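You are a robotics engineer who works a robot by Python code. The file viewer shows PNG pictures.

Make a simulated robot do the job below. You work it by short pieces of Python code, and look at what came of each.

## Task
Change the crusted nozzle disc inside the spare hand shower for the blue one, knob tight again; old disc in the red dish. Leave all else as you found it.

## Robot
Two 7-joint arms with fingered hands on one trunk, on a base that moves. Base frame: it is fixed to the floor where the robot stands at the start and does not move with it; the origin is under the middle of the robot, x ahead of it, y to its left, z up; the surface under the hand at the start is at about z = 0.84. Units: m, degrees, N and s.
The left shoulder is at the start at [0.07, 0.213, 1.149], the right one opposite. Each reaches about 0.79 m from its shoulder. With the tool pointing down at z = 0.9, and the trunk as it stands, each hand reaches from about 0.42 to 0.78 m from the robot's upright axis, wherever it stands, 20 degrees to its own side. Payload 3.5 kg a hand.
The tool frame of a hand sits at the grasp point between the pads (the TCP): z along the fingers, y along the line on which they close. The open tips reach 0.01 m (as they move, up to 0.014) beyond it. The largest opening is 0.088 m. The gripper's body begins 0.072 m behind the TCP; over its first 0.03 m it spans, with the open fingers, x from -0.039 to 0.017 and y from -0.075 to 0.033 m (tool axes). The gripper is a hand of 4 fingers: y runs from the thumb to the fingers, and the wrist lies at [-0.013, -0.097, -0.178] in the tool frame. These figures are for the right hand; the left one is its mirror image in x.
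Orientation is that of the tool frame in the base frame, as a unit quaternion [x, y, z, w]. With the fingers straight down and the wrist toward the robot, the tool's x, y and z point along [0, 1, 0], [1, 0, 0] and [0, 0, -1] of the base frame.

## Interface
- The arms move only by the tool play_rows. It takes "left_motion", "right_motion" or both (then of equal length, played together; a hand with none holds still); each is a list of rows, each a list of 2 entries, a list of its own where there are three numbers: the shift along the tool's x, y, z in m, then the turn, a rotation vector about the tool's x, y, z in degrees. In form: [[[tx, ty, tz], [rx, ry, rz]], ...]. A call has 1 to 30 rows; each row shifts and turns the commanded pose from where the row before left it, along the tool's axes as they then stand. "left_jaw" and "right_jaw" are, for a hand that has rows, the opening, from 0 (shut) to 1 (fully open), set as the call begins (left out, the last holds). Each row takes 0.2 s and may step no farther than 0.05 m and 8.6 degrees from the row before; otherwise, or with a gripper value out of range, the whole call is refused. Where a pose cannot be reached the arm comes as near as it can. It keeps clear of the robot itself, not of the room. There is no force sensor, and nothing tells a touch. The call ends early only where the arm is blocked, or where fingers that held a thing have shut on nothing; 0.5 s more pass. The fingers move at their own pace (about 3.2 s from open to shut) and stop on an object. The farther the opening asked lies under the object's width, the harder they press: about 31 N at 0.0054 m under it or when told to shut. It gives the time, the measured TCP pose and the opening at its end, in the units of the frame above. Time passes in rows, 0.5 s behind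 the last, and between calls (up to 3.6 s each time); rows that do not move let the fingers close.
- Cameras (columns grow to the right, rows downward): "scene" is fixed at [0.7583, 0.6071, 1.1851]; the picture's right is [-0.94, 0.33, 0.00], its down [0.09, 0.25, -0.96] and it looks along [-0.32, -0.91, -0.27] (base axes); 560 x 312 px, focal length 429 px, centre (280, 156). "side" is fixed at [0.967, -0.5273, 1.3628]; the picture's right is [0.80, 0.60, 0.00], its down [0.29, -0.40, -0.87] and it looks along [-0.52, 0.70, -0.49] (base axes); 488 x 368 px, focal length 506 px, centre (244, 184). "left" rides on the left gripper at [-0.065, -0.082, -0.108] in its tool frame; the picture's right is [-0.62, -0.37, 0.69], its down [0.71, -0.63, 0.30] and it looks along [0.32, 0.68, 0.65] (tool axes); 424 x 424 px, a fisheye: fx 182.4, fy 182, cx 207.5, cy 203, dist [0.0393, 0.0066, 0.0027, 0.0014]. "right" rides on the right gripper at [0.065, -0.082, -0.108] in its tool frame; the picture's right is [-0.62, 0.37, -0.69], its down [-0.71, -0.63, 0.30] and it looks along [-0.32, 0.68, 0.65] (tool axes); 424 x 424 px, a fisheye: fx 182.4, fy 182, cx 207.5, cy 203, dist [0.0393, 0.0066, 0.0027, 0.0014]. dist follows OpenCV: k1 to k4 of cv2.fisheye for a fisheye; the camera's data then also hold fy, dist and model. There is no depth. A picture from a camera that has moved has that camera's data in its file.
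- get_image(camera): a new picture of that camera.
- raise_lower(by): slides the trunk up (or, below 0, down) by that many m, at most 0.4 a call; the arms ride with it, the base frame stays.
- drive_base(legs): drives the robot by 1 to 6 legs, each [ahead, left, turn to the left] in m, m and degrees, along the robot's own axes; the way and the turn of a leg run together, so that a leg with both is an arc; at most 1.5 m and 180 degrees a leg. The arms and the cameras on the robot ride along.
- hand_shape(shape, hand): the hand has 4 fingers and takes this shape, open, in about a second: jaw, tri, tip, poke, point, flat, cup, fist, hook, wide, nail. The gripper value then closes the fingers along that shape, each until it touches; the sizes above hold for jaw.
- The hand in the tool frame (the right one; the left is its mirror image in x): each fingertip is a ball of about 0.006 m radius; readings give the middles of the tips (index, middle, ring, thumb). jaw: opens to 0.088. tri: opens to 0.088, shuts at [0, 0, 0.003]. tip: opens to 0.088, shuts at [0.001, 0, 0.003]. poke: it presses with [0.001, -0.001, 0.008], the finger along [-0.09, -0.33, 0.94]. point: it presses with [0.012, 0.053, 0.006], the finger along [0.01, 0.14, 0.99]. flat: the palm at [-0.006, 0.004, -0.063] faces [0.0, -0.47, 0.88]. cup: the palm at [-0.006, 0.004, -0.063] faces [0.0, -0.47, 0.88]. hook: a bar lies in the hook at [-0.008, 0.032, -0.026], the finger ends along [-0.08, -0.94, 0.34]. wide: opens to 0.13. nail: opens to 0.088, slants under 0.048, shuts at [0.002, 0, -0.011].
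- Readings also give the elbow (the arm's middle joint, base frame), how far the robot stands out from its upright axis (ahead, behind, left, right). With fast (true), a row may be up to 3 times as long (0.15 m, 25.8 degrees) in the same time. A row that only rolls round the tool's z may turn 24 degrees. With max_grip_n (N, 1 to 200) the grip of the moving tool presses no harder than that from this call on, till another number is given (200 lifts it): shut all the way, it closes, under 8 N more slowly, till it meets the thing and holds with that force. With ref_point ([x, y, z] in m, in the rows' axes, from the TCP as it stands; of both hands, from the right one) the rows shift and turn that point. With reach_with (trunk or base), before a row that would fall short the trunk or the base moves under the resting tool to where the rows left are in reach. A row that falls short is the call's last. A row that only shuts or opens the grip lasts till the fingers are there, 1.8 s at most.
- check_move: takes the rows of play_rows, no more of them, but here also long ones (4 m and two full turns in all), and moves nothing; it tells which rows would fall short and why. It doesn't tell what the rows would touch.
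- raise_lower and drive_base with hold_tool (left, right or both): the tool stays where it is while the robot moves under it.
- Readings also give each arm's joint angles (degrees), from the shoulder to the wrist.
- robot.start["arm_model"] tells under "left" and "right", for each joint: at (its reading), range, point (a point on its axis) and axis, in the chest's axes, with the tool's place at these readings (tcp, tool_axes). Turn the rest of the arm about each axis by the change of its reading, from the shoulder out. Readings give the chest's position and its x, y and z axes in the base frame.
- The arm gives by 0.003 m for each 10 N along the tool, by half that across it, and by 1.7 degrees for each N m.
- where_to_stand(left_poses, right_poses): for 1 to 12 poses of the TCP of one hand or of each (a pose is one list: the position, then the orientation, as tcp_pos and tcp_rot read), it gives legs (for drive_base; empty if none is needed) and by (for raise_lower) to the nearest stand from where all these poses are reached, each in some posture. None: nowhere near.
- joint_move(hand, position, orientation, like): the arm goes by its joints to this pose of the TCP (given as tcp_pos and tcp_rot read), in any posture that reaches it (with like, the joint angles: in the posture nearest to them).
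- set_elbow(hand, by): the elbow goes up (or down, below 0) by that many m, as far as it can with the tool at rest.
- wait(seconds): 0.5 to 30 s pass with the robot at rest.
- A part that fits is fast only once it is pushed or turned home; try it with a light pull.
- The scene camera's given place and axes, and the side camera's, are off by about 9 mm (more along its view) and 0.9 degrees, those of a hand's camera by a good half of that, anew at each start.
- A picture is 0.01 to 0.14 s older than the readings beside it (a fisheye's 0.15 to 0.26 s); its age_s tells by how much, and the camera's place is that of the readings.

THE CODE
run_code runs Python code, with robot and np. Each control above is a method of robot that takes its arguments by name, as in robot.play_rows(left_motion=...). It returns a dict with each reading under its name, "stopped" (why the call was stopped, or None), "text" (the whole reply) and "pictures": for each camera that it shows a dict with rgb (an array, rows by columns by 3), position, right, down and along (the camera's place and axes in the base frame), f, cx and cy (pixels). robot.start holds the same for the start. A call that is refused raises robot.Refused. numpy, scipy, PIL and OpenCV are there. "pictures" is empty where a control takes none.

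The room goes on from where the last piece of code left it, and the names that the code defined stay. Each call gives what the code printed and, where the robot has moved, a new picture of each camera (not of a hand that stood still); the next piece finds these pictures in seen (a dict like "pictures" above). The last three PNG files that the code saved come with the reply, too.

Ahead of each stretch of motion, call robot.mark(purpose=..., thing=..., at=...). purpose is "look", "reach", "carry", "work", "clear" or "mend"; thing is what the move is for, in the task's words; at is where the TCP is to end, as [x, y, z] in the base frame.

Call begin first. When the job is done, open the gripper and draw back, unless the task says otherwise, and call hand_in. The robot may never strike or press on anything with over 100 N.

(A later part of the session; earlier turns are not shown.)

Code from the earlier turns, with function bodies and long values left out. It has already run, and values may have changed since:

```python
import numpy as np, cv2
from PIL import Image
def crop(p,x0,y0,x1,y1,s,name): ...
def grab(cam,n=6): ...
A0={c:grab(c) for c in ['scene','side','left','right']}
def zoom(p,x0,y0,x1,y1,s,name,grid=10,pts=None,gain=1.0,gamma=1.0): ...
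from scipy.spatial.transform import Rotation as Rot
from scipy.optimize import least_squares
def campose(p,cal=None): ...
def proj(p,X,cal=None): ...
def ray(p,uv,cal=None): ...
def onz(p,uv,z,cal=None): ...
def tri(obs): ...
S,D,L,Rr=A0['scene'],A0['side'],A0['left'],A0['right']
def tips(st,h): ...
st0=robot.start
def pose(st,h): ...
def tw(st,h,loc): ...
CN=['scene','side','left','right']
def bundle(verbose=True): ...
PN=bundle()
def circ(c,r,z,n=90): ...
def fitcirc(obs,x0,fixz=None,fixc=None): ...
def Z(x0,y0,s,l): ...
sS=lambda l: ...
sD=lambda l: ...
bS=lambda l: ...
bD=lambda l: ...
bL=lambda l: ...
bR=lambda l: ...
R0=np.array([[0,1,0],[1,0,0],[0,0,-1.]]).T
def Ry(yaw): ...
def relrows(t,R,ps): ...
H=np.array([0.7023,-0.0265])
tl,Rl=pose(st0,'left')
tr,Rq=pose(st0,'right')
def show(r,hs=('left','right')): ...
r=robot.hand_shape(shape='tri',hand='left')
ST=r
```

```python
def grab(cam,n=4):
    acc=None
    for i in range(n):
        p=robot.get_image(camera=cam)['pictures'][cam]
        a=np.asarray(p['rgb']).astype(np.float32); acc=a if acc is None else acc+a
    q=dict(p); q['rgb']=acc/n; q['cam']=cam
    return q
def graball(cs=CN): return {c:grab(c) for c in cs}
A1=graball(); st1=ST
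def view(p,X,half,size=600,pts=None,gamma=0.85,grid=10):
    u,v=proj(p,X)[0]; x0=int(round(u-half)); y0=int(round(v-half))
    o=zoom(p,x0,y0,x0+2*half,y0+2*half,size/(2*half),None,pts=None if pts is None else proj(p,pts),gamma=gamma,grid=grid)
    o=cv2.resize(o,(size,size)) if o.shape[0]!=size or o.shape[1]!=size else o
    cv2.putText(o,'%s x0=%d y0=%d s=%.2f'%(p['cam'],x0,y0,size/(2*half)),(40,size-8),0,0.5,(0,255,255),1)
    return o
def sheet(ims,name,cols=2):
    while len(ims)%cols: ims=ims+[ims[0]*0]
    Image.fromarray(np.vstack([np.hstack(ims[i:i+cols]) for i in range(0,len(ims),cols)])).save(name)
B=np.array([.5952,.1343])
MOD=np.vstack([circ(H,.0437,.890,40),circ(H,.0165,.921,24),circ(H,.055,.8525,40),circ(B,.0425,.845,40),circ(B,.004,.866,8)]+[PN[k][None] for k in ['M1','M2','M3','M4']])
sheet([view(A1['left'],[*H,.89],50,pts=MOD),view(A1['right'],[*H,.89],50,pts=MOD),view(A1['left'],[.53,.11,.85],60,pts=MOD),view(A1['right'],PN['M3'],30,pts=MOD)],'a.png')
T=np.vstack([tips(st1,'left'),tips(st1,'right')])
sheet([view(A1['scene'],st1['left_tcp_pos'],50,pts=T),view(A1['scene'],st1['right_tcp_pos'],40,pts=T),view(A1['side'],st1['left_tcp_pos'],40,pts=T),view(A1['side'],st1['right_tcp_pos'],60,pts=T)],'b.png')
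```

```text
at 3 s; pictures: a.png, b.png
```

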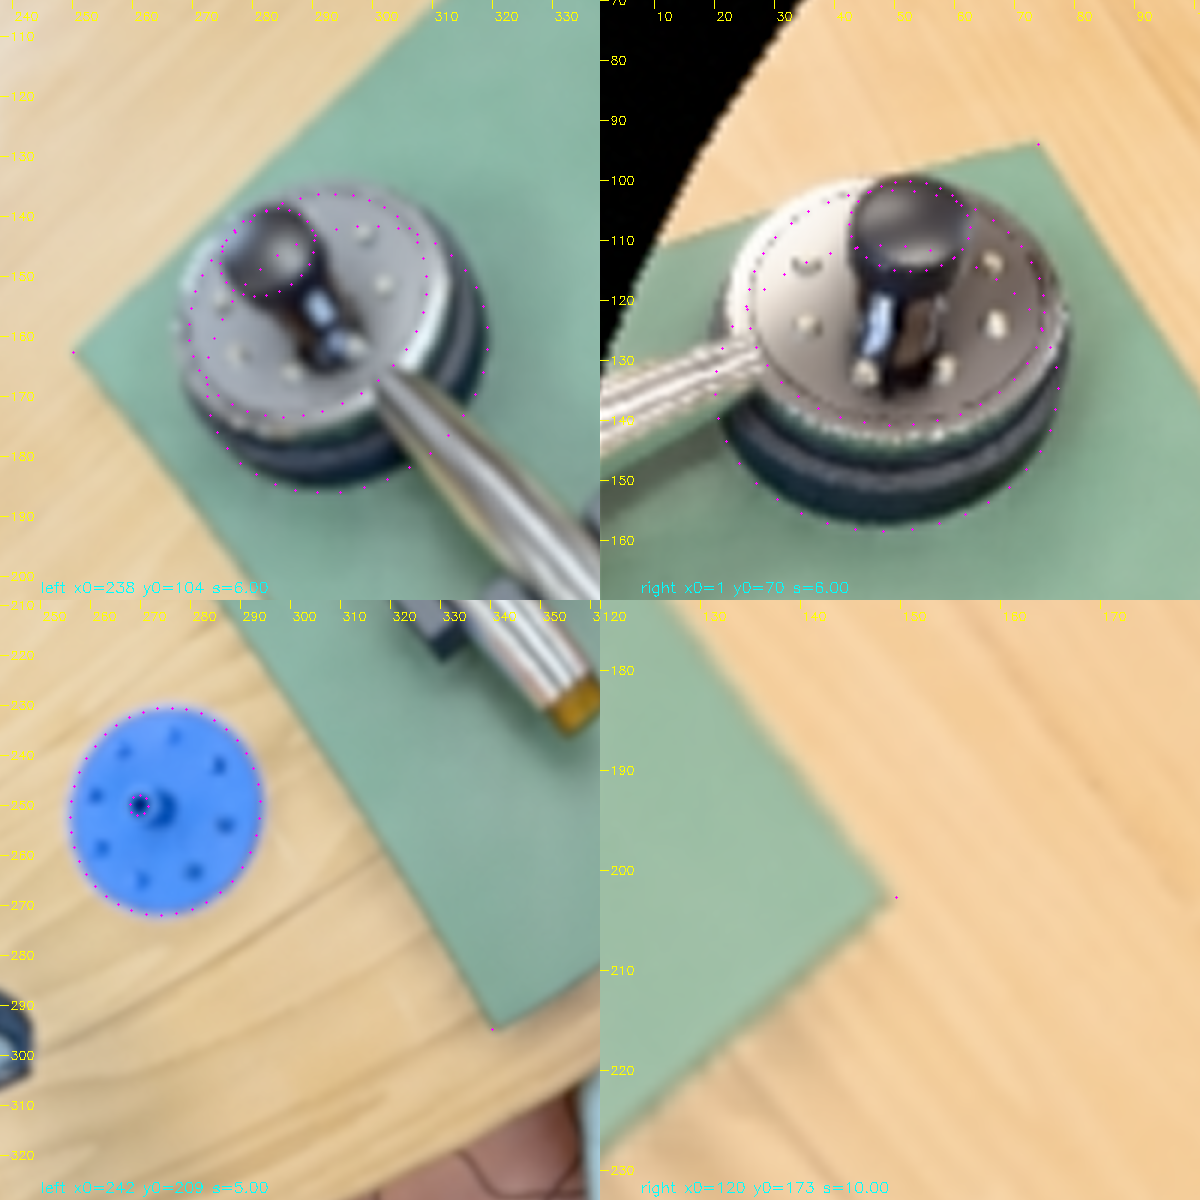

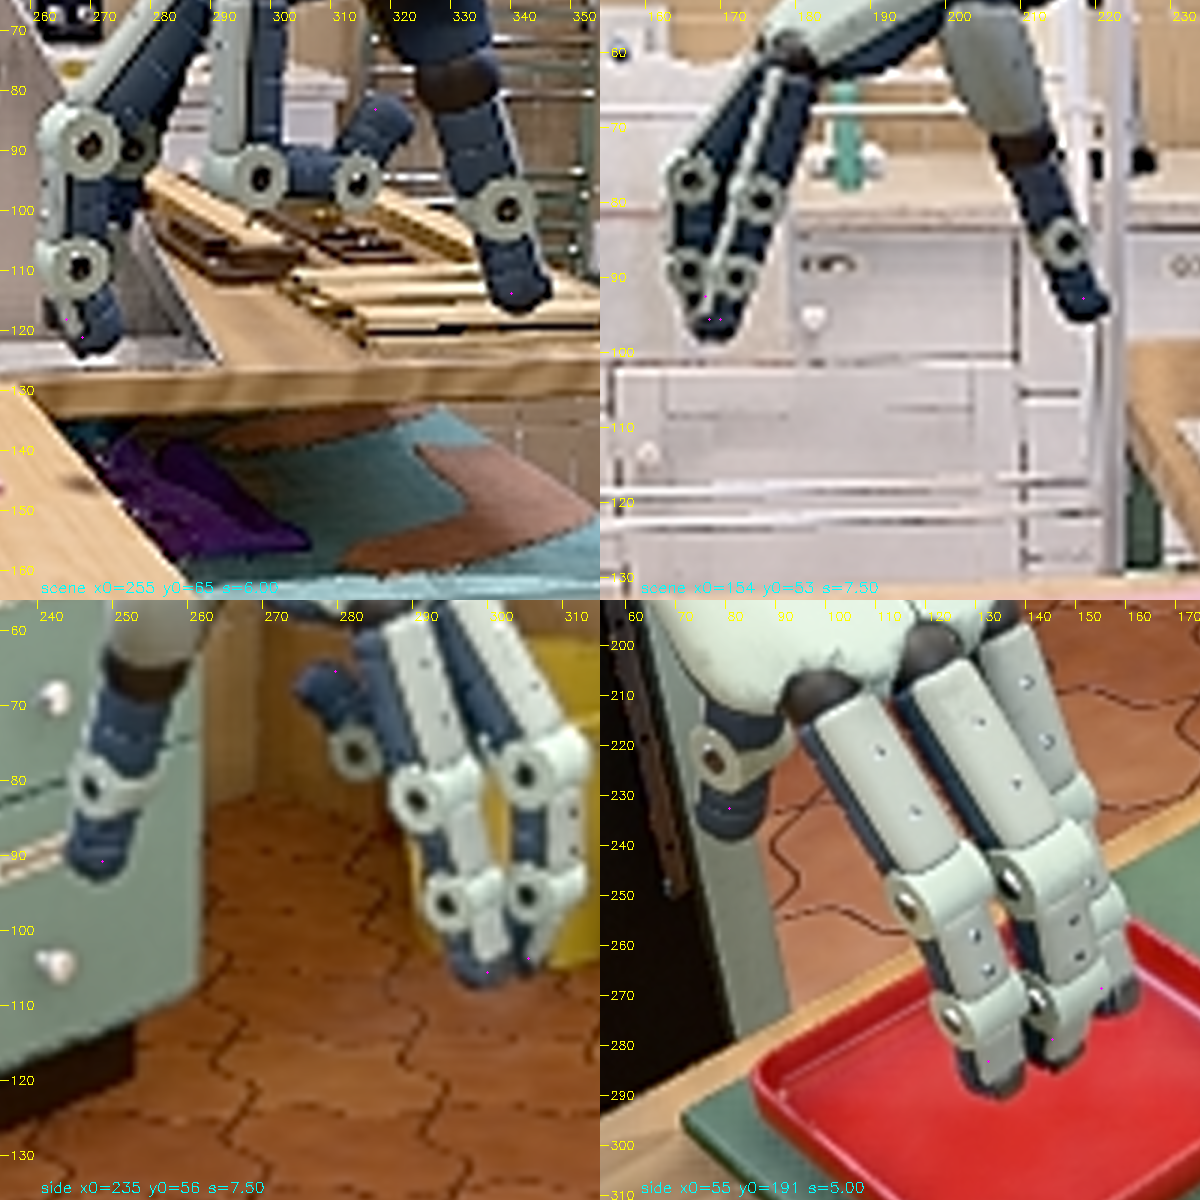

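```python
from scipy.spatial.transform import Slerp
def path(t,R,wps,R2,vmax=0.04,wmax=8.0,blend=0.03,nmin=2):
    # polyline with rounded corners, eased at both ends; orientation turns evenly along it
    pts=[np.array(t,float)]+[np.array(w,float) for w in wps]; dense=[pts[0]]
    for i in range(1,len(pts)-1):
        a,b,c=pts[i-1],pts[i],pts[i+1]; la,lc=np.linalg.norm(a-b),np.linalg.norm(c-b)
        p0=b+(a-b)/la*min(blend,la*0.5); p1=b+(c-b)/lc*min(blend,lc*0.5)
        for s in np.linspace(0,1,12): dense.append((1-s)**2*p0+2*s*(1-s)*b+s*s*p1)
    dense.append(pts[-1]); dense=np.array(dense)
    sl=np.r_[0,np.cumsum(np.linalg.norm(np.diff(dense,axis=0),axis=1)+1e-9)]
    ang=np.degrees(Rot.from_matrix(R.T@R2).magnitude()); sp=Slerp([0,1],Rot.from_matrix([R,R2]))
    for n in range(nmin,200):
        w=np.minimum(1,np.minimum(np.arange(n)+1,n-np.arange(n))/3.); w/=w.sum()
        if w.max()*sl[-1]<=vmax and w.max()*ang<=wmax: break
    u=np.clip(np.cumsum(w),0,1)
    return [(np.array([np.interp(x*sl[-1],sl,dense[:,k]) for k in range(3)]),sp(x).as_matrix()) for x in u]
LOG=[]
def play(h,rows,jaw=None,**kw):
    global ST
    a={h+'_motion':rows}
    if jaw is not None: a[h+'_jaw']=jaw
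    ST=robot.play_rows(**a,**kw); LOG.append(ST); show(ST,(h,)); return ST
def mkrows(h,wps,yaw=None,R2=None,**k):
    t,R=pose(ST,h)
    if R2 is None: R2=R if yaw is None else Ry(yaw)
    return relrows(t,R,path(t,R,wps,R2,**k))
ZR=[[0,0,0],[0,0,0]]
rows=mkrows('left',[(H[0],H[1],0.985),(H[0],H[1],0.942)],yaw=-125,blend=0.05)
print(len(rows)); c=robot.check_move(left_motion=rows); print(c['text'])
if c['text'].startswith('every'):
    robot.mark(purpose='reach',thing='knob of the hand shower',at=[H[0],H[1],0.917])
    play('left',rows,jaw=0.55); st2=ST
    A2=graball(); T=tips(ST,'left'); M2=np.vstack([MOD,T])
    sheet([view(A2['left'],[*H,.91],90,pts=M2),view(A2['right'],[*H,.91],50,pts=M2),view(A2['scene'],[*H,.92],50,pts=M2),view(A2['side'],[*H,.92],50,pts=M2)],'a.png')
```

```text
18
every row is in reach
left fingertips at the last pose, as now bent (base frame): [[0.667, -0.063, 0.942], [0.677, -0.072, 0.941], [0.721, -0.034, 0.986], [0.729, 0.014, 0.942]]
t 7.5 stopped None base [0.1226, -0.0495, -0.3] chest [0.1268, -0.0505, 1.1476]
left [ 0.7007 -0.0288  0.9438] ypr [-124.66   -0.11    0.03] gap 0.0475 q [99.7, -2.3, 34.6, 30.7, -7.8, -86.1, -103.6]
   tips [[-0.0076, 0.0303, 0.0035], [0.0073, 0.0299, 0.0028], [0.0211, -0.0062, -0.046], [-0.0007, -0.031, 0.0034]]
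at 8 s; pictures: scene, left, side, a.png
```

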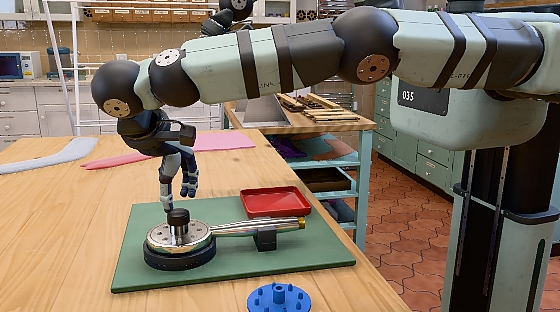

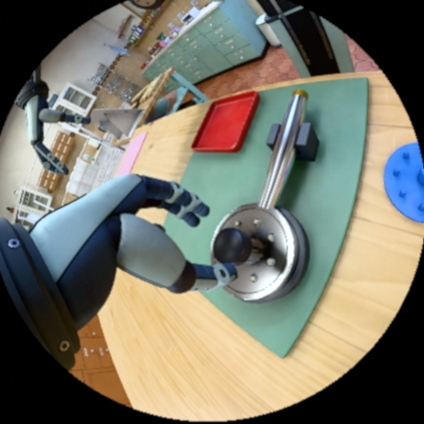

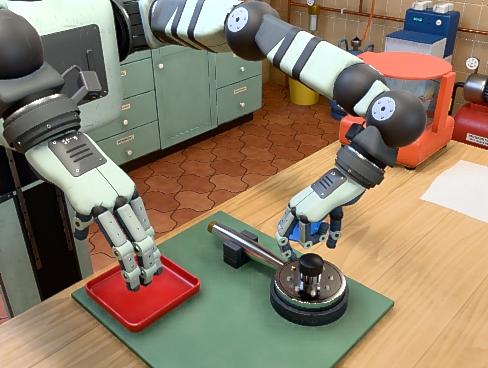

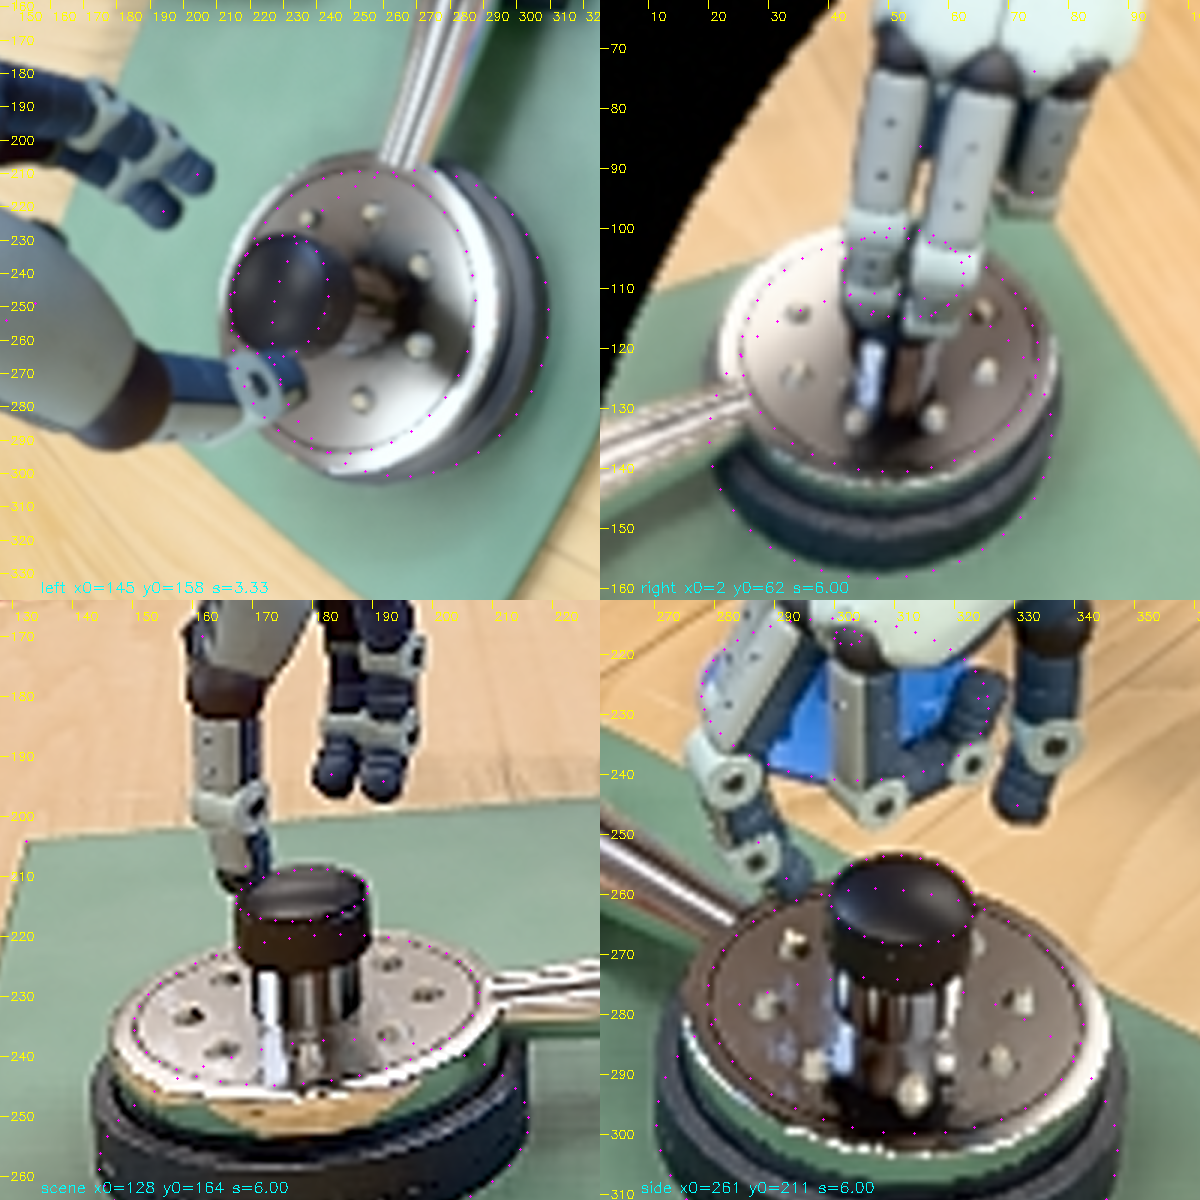

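```python
play('left',mkrows('left',[(H[0],H[1],0.9172)],yaw=-125,vmax=0.012))
play('left',[ZR],jaw=0.0); st3=ST
A3=graball(); T=tips(ST,'left'); M2=np.vstack([MOD,T])
def four(A,M,z=.91,name='a.png',c=None,hl=70,hr=50):
    c=H if c is None else c
    sheet([view(A['left'],[*c,z],hl,pts=M),view(A['right'],[*c,z],hr,pts=M),view(A['scene'],[*c,z],40,pts=M),view(A['side'],[*c,z],40,pts=M)],name)
four(A3,M2)
```

```text
t 9.3 stopped None base [0.1226, -0.0495, -0.3] chest [0.1269, -0.0506, 1.1476]
left [ 0.7023 -0.0233  0.9158] ypr [-125.38   -0.14   -0.07] gap 0.0475 q [95.3, -3.3, 33.6, 26.0, -8.4, -86.8, -105.3]
   tips [[-0.0076, 0.0303, 0.0035], [0.0073, 0.0299, 0.0028], [0.0211, -0.0062, -0.046], [-0.0007, -0.031, 0.0034]]
t 11.2 stopped None base [0.1226, -0.0495, -0.3] chest [0.1269, -0.0507, 1.1476]
left [ 0.7023 -0.0233  0.9154] ypr [-125.28   -0.14   -0.07] gap 0.022 q [95.2, -3.3, 33.6, 26.0, -8.3, -86.9, -105.3]
   tips [[-0.0082, 0.0169, 0.0034], [0.0087, 0.0207, 0.0027], [0.0212, -0.0055, -0.0512], [-0.0014, -0.0187, 0.0022]]
at 11 s; pictures: scene, left, side, a.png
```

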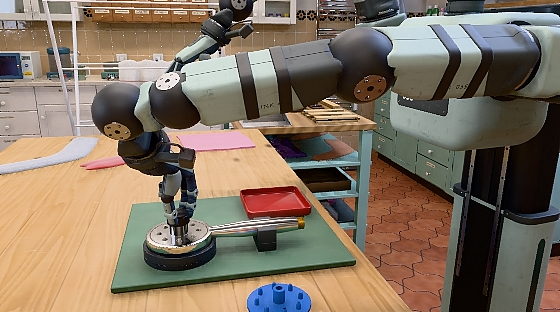

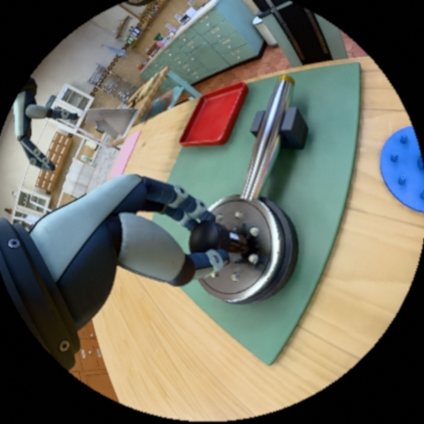

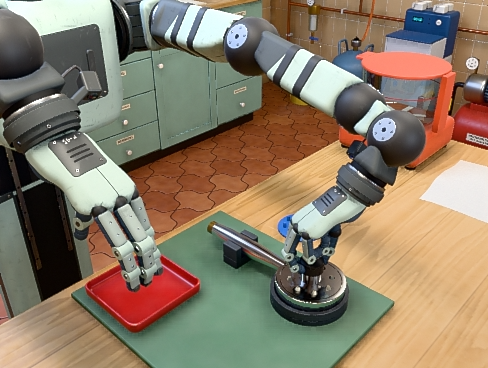

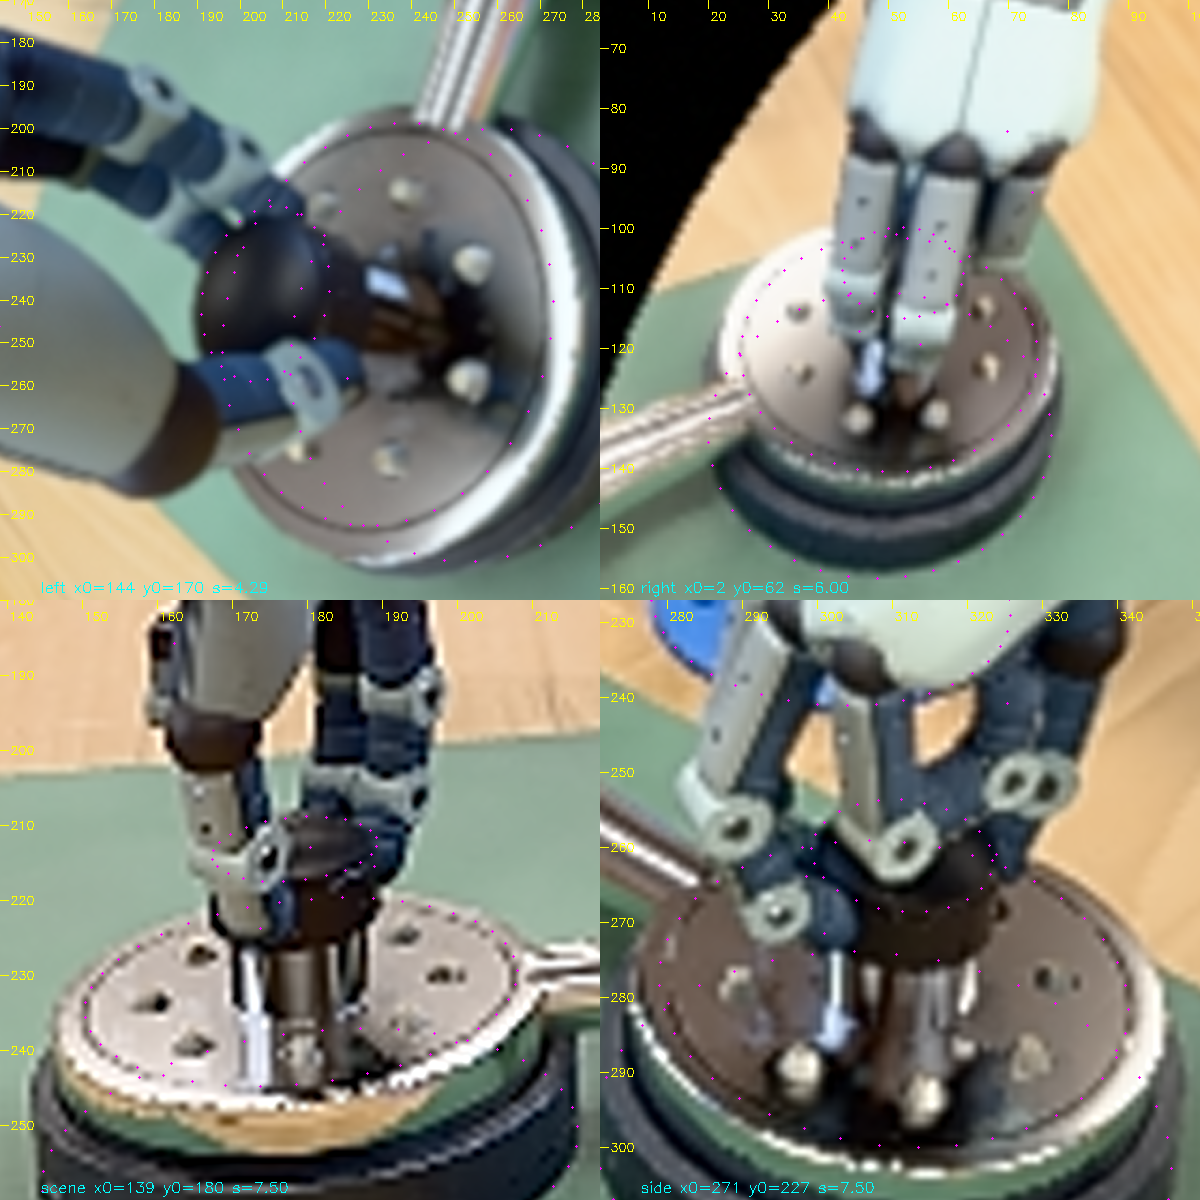

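```python
def rawcam(p):
    R=np.array([p['right'],p['down'],p['along']]).T; U,_,Vt=np.linalg.svd(R); return np.array(p['position']),U@Vt
MOUNT={}
for h in ('left','right'):
    t,R=pose(st0,h); tc,Rc=rawcam(A0[h]); MOUNT[h]=(R.T@(tc-t),R.T@Rc)
def tcp_from(p):
    tc,Rc=rawcam(p); m,Rm=MOUNT[p['cam']]; R=Rc@Rm.T; return tc-R@m,R
def ypr(R): return np.round(Rot.from_matrix(R@R0.T).as_euler('ZYX',degrees=True),2)
for A,s in [(A1,st1),(A2,st2),(A3,st3)]:
    for h in ('left','right'):
        t,R=tcp_from(A[h]); print(h,t,ypr(R),'|',pose(s,h)[0],ypr(pose(s,h)[1]))
c=robot.check_move(left_motion=[ZR]); print(c['text']); print(tips(ST,'left')); print(ST['text'])
```

```text
left [0.5493 0.1034 1.0912] [0.02 0.2  0.11] | [0.5511 0.1048 1.0884] [0.   0.08 0.08]
right [ 0.631  -0.2873  1.068 ] [ 0.14  0.21 -0.09] | [ 0.6307 -0.2891  1.0677] [ 0.08  0.08 -0.08]
left [ 0.7007 -0.0274  0.9451] [-124.65   -0.09    0.01] | [ 0.7007 -0.0288  0.9438] [-124.66   -0.11    0.03]
right [ 0.6308 -0.288   1.0671] [0.12 0.19 0.05] | [ 0.6309 -0.2897  1.0675] [ 0.08  0.08 -0.08]
left [ 0.7029 -0.0245  0.9178] [-125.17   -0.09   -0.05] | [ 0.7023 -0.0233  0.9154] [-125.28   -0.14   -0.07]
right [ 0.631  -0.2881  1.067 ] [0.12 0.2  0.05] | [ 0.631  -0.2898  1.0674] [ 0.08  0.08 -0.08]
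every row is in reach
left fingertips at the last pose, as now bent (base frame): [[0.686, -0.034, 0.914], [0.697, -0.046, 0.914], [0.723, -0.032, 0.968], [0.712, -0.009, 0.915]]
[[ 0.6858 -0.0324  0.9121]
 [ 0.6974 -0.0452  0.9127]
 [ 0.7229 -0.031   0.9666]
 [ 0.712  -0.0072  0.9132]]
t: 11.2
left_tcp_pos: [0.7023, -0.0233, 0.9154]
left_tcp_rot: [0.953, -0.303, -0.001, 0.001]
left_finger_gap: 0.022
left_shape: tri
left_fingertips: [[-0.0082, 0.0169, 0.0034], [0.0087, 0.0207, 0.0027], [0.0212, -0.0055, -0.0512], [-0.0014, -0.0187, 0.0022]]
left_joint angles: [95.2, -3.3, 33.6, 26.0, -8.3, -86.9, -105.3]
left_elbow: [0.4893, 0.1286, 1.1512]
right_tcp_pos: [0.631, -0.2898, 1.0674]
right_tcp_rot: [0.707, 0.708, -0.001, 0.0]
right_finger_gap: 0.0874
right_shape: jaw
right_fingertips: [[0.005, 0.0485, 0.0018], [-0.0087, 0.05, 0.0035], [-0.0227, 0.0494, -0.0008], [0.0004, -0.051, 0.0007]]
right_joint angles: [165.0, 2.2, -7.1, 117.8, -4.3, -10.2, -5.3]
right_elbow: [0.2944, -0.2752, 1.427]
left joints allow a turn about the tool's z of: [0.0, -170.0]
trunk travel left (down, up): [-0.712, 0.128]
robot x, y, heading: [0.1226, -0.0495, -0.3]
stands out: [0.7, 0.265, 0.272, 0.293]
chest position: [0.1269, -0.0507, 1.1476]
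chest axes: [[1.0, 0.0001, -0.0037], [-0.0001, 1.0, 0.0006], [0.0037, -0.0006, 1.0]]
at 11 s; pictures: scene, side
```

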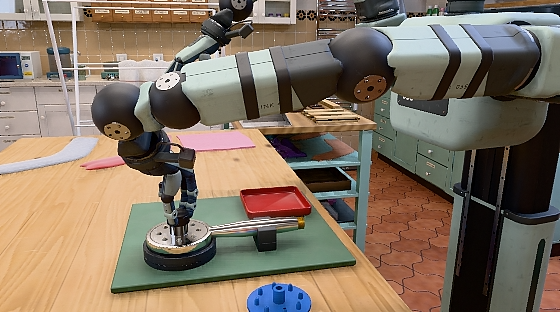

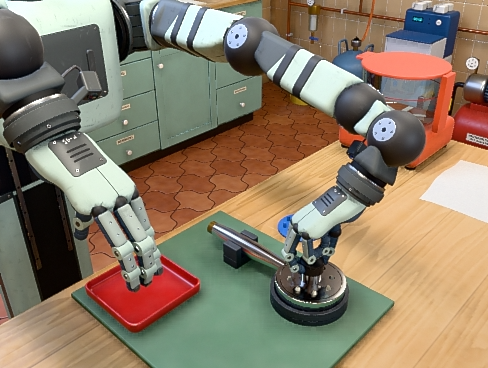

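```python
import time
def est_cmd(h,n=30,yr=(0,80),box=((-0.1,0),(0,0.1),(0,0.1)),seed=0):
    rg=np.random.default_rng(seed); t,R=pose(ST,h); dat=[]
    for i in range(n):
        d=np.array([rg.uniform(*b) for b in box]); R2=Rot.from_euler('ZYX',[rg.uniform(*yr),rg.uniform(-15,15),rg.uniform(-15,15)],degrees=True).as_matrix()@R
        row=relrows(t,R,[(t+d,R2)]); c=robot.check_move(**{h+'_motion':row})
        if c['text'].startswith('every'): dat.append((row[0],np.array(c[h+' fingertips at the last pose, as now bent (base frame)'])))
    F0=np.array(ST[h+'_fingertips'])
    def f(x):
        Rc=Rot.from_rotvec(x[3:6]).as_matrix()@R; F=x[6:].reshape(4,3); r=list((F-F0).ravel()/0.0005)
        for row,T in dat:
            t2=x[:3]+Rc@row[0]; R2=Rc@Rot.from_rotvec(row[1],degrees=True).as_matrix(); r+=list((t2+F@R2.T-T).ravel()/0.0003)
        return r
    s=least_squares(f,np.r_[t,0,0,0,F0.ravel()],x_scale=0.01); Rc=Rot.from_rotvec(s.x[3:6]).as_matrix()@R
    print(h,len(dat),s.x[:3],ypr(Rc),'rms',np.std(s.fun),'\n',s.x[6:].reshape(4,3))
    return s.x[:3],Rc
t0=time.time()
CMD={'left':est_cmd('left',yr=(20,130)),'right':est_cmd('right',yr=(-50,50),box=((0,0.1),(-0.1,0),(-0.1,0)))}
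print(time.time()-t0)
for h,sg in (('left',-1),('right',1)):
    print(MOUNT[h][0]); MOUNT[h]=(np.array([sg*0.065,-0.082,-0.108]),MOUNT[h][1]); t,R=tcp_from(A3[h]); print(t,ypr(R))
```

```text
left 30 [ 0.7021 -0.0246  0.9171] [-125.31    0.09    0.04] rms 0.9516217033984039 
 [[-0.008   0.0171  0.0031]
 [ 0.008   0.02    0.0031]
 [ 0.0211 -0.0059 -0.0509]
 [-0.0011 -0.018   0.0021]]
right 30 [ 0.6298 -0.2892  1.0678] [ 0.07  0.11 -0.01] rms 0.939659193849365 
 [[ 0.005   0.049   0.0019]
 [-0.0091  0.05    0.0028]
 [-0.023   0.0501 -0.0002]
 [ 0.0001 -0.05    0.001 ]]
13.859840393066406
[-0.0641 -0.0818 -0.1063]
[ 0.7034 -0.0251  0.9161] [-125.17   -0.09   -0.05]
[ 0.0641 -0.0832 -0.1074]
[ 0.6299 -0.289   1.0663] [0.12 0.2  0.05]
at 11 s; pictures: scene, side
```

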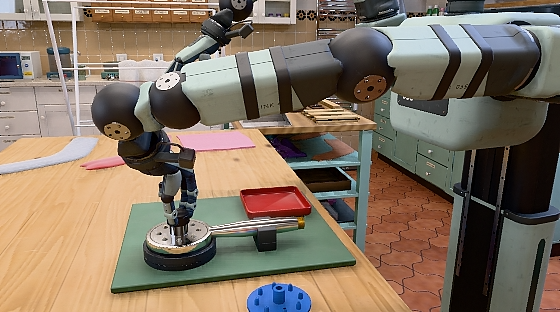

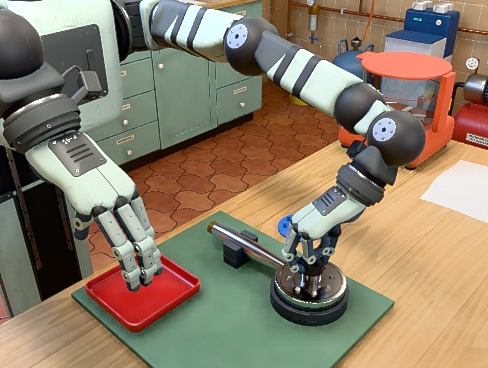

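```python
def play(h,rows,jaw=None,**kw):
    global ST
    a={h+'_motion':rows}
    if jaw is not None: a[h+'_jaw']=jaw
    ST=robot.play_rows(**a,**kw); LOG.append(ST)
    t,R=CMD[h]
    for d,w in rows: t=t+R@np.array(d); R=R@Rot.from_rotvec(w,degrees=True).as_matrix()
    CMD[h]=(t,R); tm,Rm=pose(ST,h)
    print('t',ST['t'],'stop',ST['stopped'],'cmd',t,ypr(R)[0],'meas',tm,ypr(Rm),'gap',ST[h+'_finger_gap'],'tips',[np.round(np.array(ST[h+'_fingertips'][i])*1000,1).tolist() for i in (0,1,3)])
    if ST['stopped'] or 'short' in ST['text']: print(ST['text'][:600])
    return ST
def mkrows(h,wps,yaw=None,R2=None,**k):
    t,R=CMD[h]
    if R2 is None: R2=R if yaw is None else Ry(yaw)
    return relrows(t,R,path(t,R,wps,R2,**k))
def ease(total,step,k=3):
    for n in range(1,100):
        w=np.minimum(1,np.minimum(np.arange(n)+1,n-np.arange(n))/k); w=w/w.sum()
        if w.max()*abs(total)<=step: return w
def turnrows(h,c,ang,dz=0,step=8.5):
    t,R=CMD[h]; c=np.array([c[0],c[1],t[2]]); ps=[]
    for u in np.cumsum(ease(ang,step)):
        Q=Rot.from_euler('z',ang*u,degrees=True).as_matrix(); ps.append((c+Q@(t-c)+[0,0,dz*u],Q@R))
    return relrows(t,R,ps)
def ok(h,rows):
    c=robot.check_move(**{h+'_motion':rows})
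    if not c['text'].startswith('every'): print(c['text']); return False
    return True
HL=np.array([0.7027,-0.0267])
rows=turnrows('left',HL,170,dz=0.0005)
if ok('left',rows):
    robot.mark(purpose='work',thing='knob of the hand shower',at=[HL[0],HL[1],0.918])
    play('left',rows); st4=ST; print(ST['left_joint angles'],ST['chest position'])
    A4=graball(); four(A4,np.vstack([MOD,tips(ST,'left')])); print(tcp_from(A4['left'])[0])
```

```text
t 16.7 stop None cmd [ 0.703  -0.0289  0.9176] 44.69 meas [ 0.7033 -0.0298  0.9157] [44.82  0.15  0.06] gap 0.0215 tips [[-8.0, 15.9, 3.5], [6.8, 18.5, 3.0], [-1.4, -18.7, 2.2]]
[110.7, -19.0, 47.0, 58.9, 76.1, -10.0, 28.6] [0.1269, -0.0508, 1.1486]
[ 0.7022 -0.0304  0.916 ]
at 17 s; pictures: scene, left, side, a.png
```

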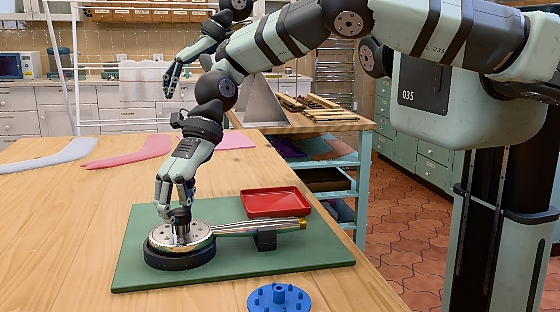

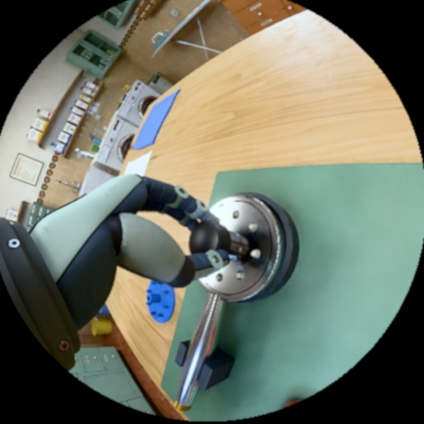

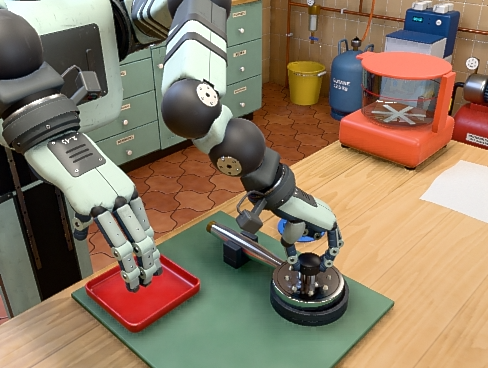

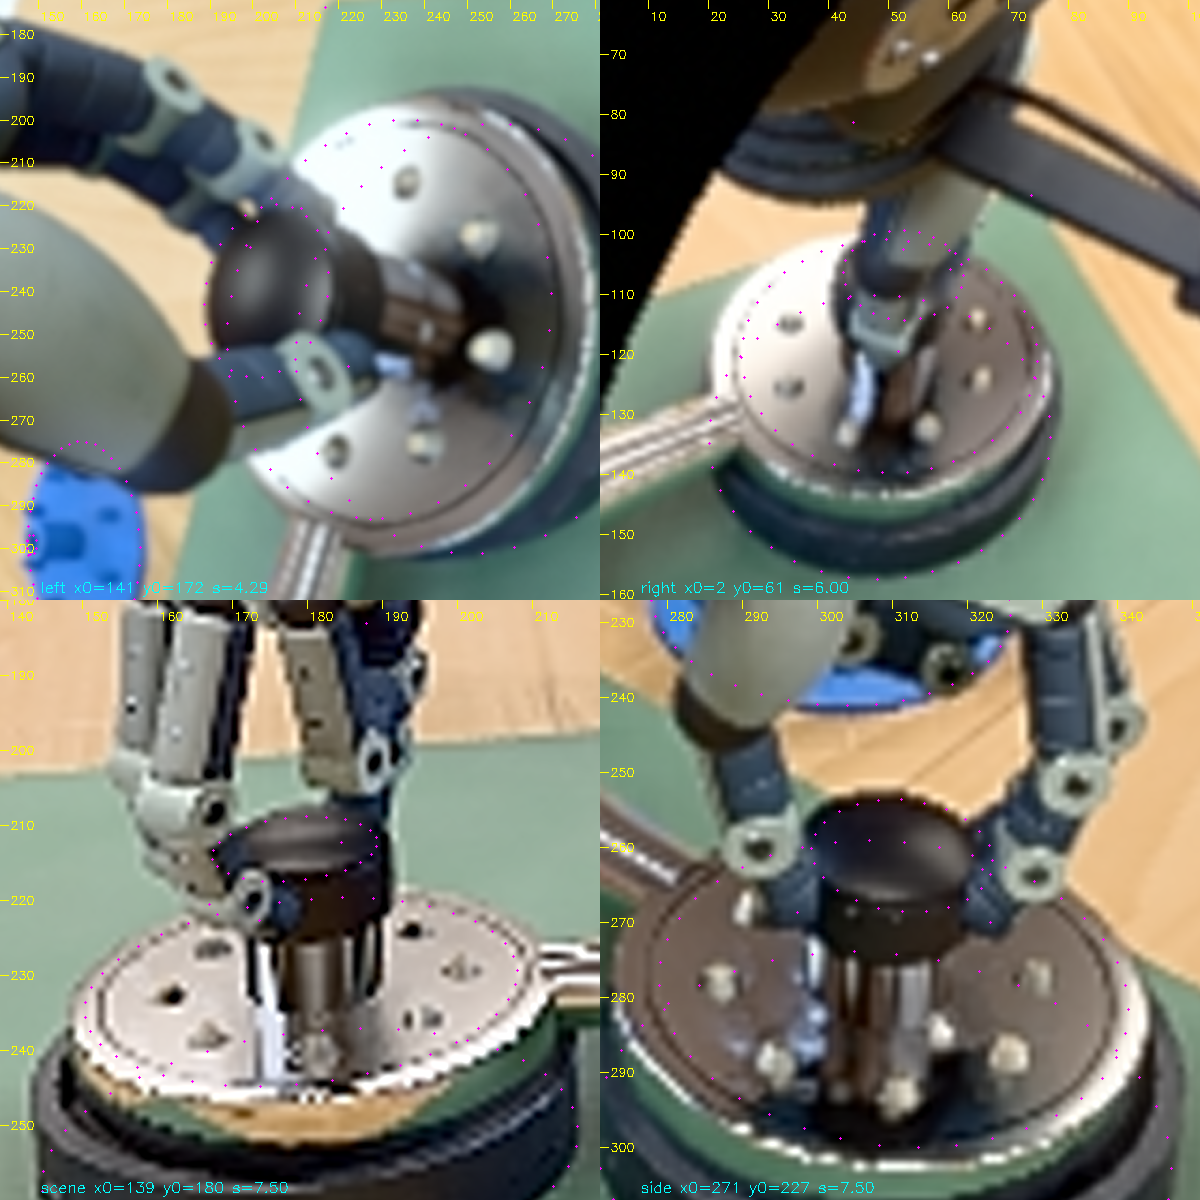

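```python
from scipy.ndimage import map_coordinates
from scipy.optimize import minimize
def gray(p):
    if 'g' not in p: p['g']=np.log(np.asarray(p['rgb'],np.float32).mean(2)+15)
    return p['g']
def samp(p,uv,g=None): return map_coordinates(gray(p) if g is None else g,[uv[:,1]-0.5,uv[:,0]-0.5],order=1,mode='nearest')
def ringscore(p,c,r,z,w=1.3):
    a=proj(p,circ(c,r,z,180)); t=np.roll(a,-1,0)-np.roll(a,1,0); t/=np.linalg.norm(t,axis=1)[:,None]; n=np.c_[t[:,1],-t[:,0]]
    m=samp(p,a); return np.clip(np.minimum(samp(p,a+w*n),samp(p,a-w*n))-m,-0.05,0.25).mean()
def findring(ps,c0,r=0.0437,z=0.890,span=0.005):
    g=np.arange(-span,span+1e-9,0.0005)
    best=max(((sum(ringscore(p,(c0[0]+a,c0[1]+b),r,z) for p in ps),a,b) for a in g for b in g))
    s=minimize(lambda x:-sum(ringscore(p,x/1000,r,z) for p in ps),np.array([c0[0]+best[1],c0[1]+best[2]])*1000,method='Nelder-Mead',options={'initial_simplex':np.array([c0[0]+best[1],c0[1]+best[2]])*1000+np.array([[0,0],[.4,0],[0,.4]]),'xatol':0.02})
    return s.x/1000,round(-s.fun,3)
for nm,A in [('A0',A0),('A2',A2),('A3',A3),('A4',A4)]:
    print(nm,[(c,findring([A[c]],H)) for c in CN],findring([A['scene'],A['side']],H))
sheet([view(A['scene'],[*H,.905],22) for A in (A0,A4)]+[view(A['side'],[*H,.905],22) for A in (A0,A4)],'a.png')
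sheet([view(A['left'],[*H,.91],45) for A in (A3,A4)]+[view(A['side'],[.62,-.02,.88],80) for A in (A0,A4)],'b.png')
```

```text
A0 [('scene', (array([ 0.7024, -0.0257]), np.float64(0.136))), ('side', (array([ 0.7025, -0.0267]), np.float64(0.146))), ('left', (array([ 0.7083, -0.0277]), np.float64(0.001))), ('right', (array([ 0.704, -0.027]), np.float64(0.02)))] (array([ 0.7024, -0.0264]), np.float64(0.27))
A2 [('scene', (array([ 0.7024, -0.0256]), np.float64(0.138))), ('side', (array([ 0.7024, -0.0266]), np.float64(0.14))), ('left', (array([ 0.7018, -0.0272]), np.float64(0.058))), ('right', (array([ 0.703, -0.025]), np.float64(0.057)))] (array([ 0.7024, -0.0264]), np.float64(0.257))
A3 [('scene', (array([ 0.7029, -0.0249]), np.float64(0.129))), ('side', (array([ 0.7028, -0.0258]), np.float64(0.099))), ('left', (array([ 0.7042, -0.0278]), np.float64(0.07))), ('right', (array([ 0.7038, -0.0242]), np.float64(0.053)))] (array([ 0.7027, -0.0255]), np.float64(0.218))
A4 [('scene', (array([ 0.6998, -0.0263]), np.float64(0.127))), ('side', (array([ 0.6995, -0.0271]), np.float64(0.11))), ('left', (array([ 0.7012, -0.0283]), np.float64(0.055))), ('right', (array([ 0.6996, -0.0267]), np.float64(0.073)))] (array([ 0.6996, -0.0269]), np.float64(0.228))
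at 17 s; pictures: a.png, b.png
```

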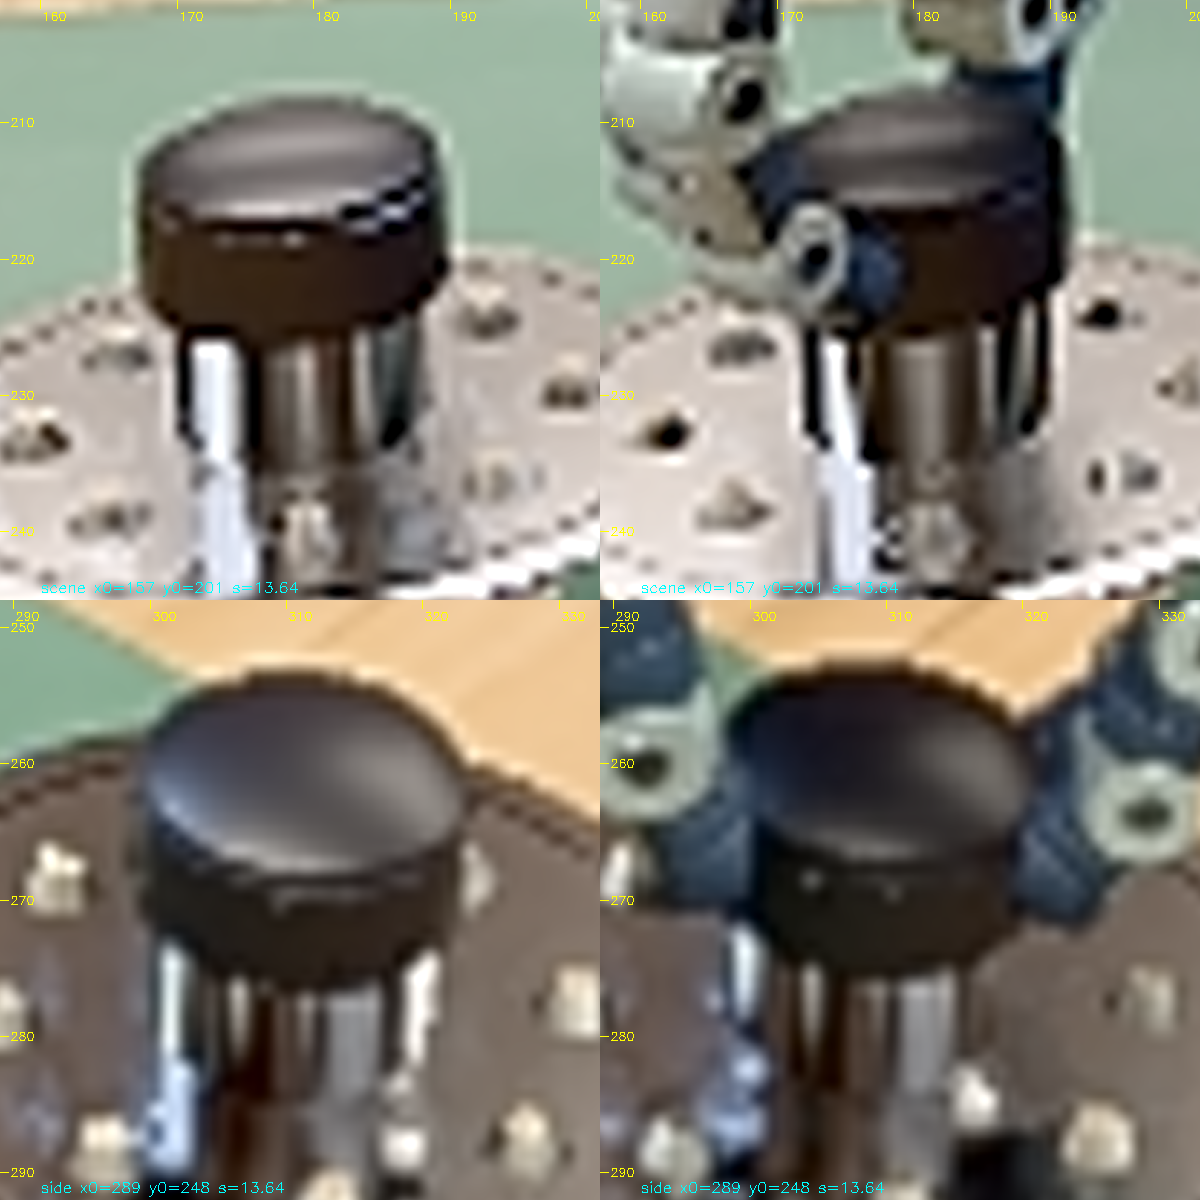

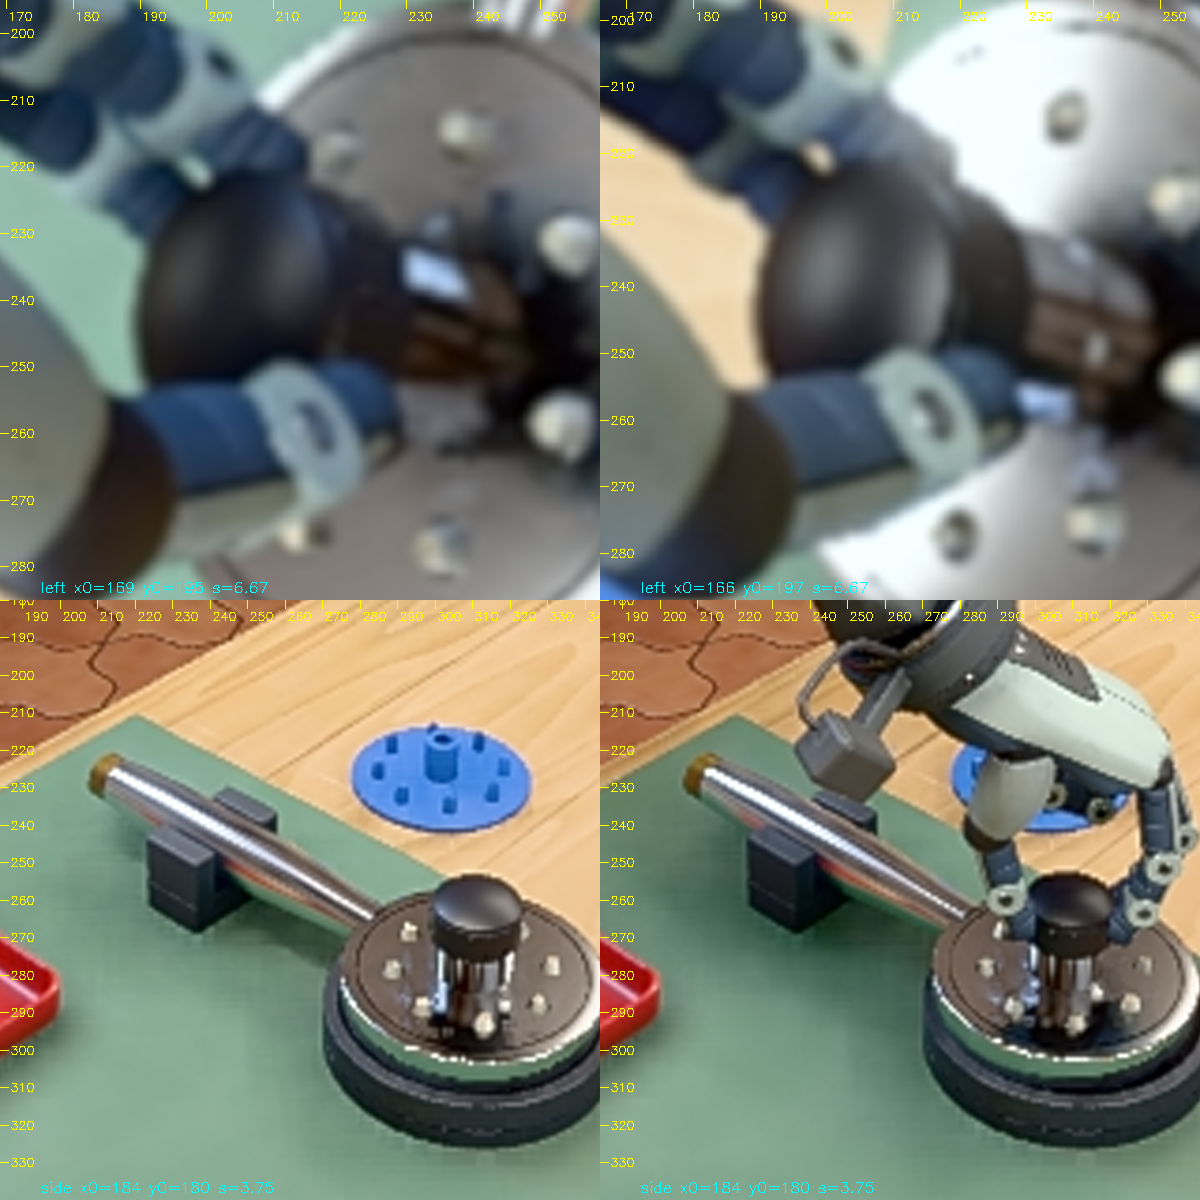

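```python
BL=np.array([0.001,-0.0009])  # left arm frame minus fixed-camera frame, at the head
def swing(h,tgt,yaw2):
    # quick roll back: the first and the last row carry the small shift
    t,R=CMD[h]; y1=ypr(R)[0]; ang=yaw2-y1; sg=np.sign(ang); tgt=np.array(tgt)
    ps=[((t+tgt)/2,Ry(y1+sg*8))]; mid=ang-sg*16
    for u in np.cumsum(ease(mid,23,k=1.5)): ps.append(((t+tgt)/2,Ry(y1+sg*8+mid*u)))
    ps.append((tgt,Ry(yaw2))); rows=relrows(t,R,ps)
    for r_ in rows[1:-1]: r_[0]=[0,0,0]; r_[1]=[0,0,r_[1][2]]
    return rows
hc=np.array([0.6996,-0.0269])+BL
rows=swing('left',[*hc,0.9178],-125)
if ok('left',rows):
    robot.mark(purpose='reach',thing='knob of the hand shower',at=[*hc,0.918])
    play('left',[ZR],jaw=0.43)
    play('left',rows)
    A5=graball(); print(findring([A5['scene'],A5['side']],H),tcp_from(A5['left'])[0])
    play('left',[ZR],jaw=0.0)
    A6=graball(); print(findring([A6['scene'],A6['side']],H),tcp_from(A6['left'])[0])
    four(A5,MOD); four(A6,MOD,name='b.png')
```

```text
t 18.2 stop None cmd [ 0.703  -0.0289  0.9176] 44.69 meas [ 0.7023 -0.0296  0.9169] [44.97  0.04  0.11] gap 0.039 tips [[-8.2, 24.4, 2.9], [6.1, 24.8, 3.2], [-0.2, -26.2, 2.0]]
t 20.8 stop None cmd [ 0.7006 -0.0278  0.9178] -125.0 meas [ 0.7021 -0.0267  0.9173] [-125.02   -0.11    0.03] gap 0.0387 tips [[-6.8, 23.2, 2.9], [6.1, 24.8, 3.2], [-0.2, -26.2, 2.0]]
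(array([ 0.6999, -0.0269]), np.float64(0.234)) [ 0.7039 -0.0276  0.9171]
t 23.1 stop None cmd [ 0.7006 -0.0278  0.9178] -125.0 meas [ 0.7013 -0.0281  0.917 ] [-125.02   -0.18   -0.18] gap 0.0213 tips [[-8.0, 18.6, 4.2], [8.1, 17.7, 3.4], [0.3, -17.8, 2.0]]
(array([ 0.6989, -0.0263]), np.float64(0.213)) [ 0.7025 -0.028   0.9161]
at 23 s; pictures: scene, left, side, a.png, b.png
```

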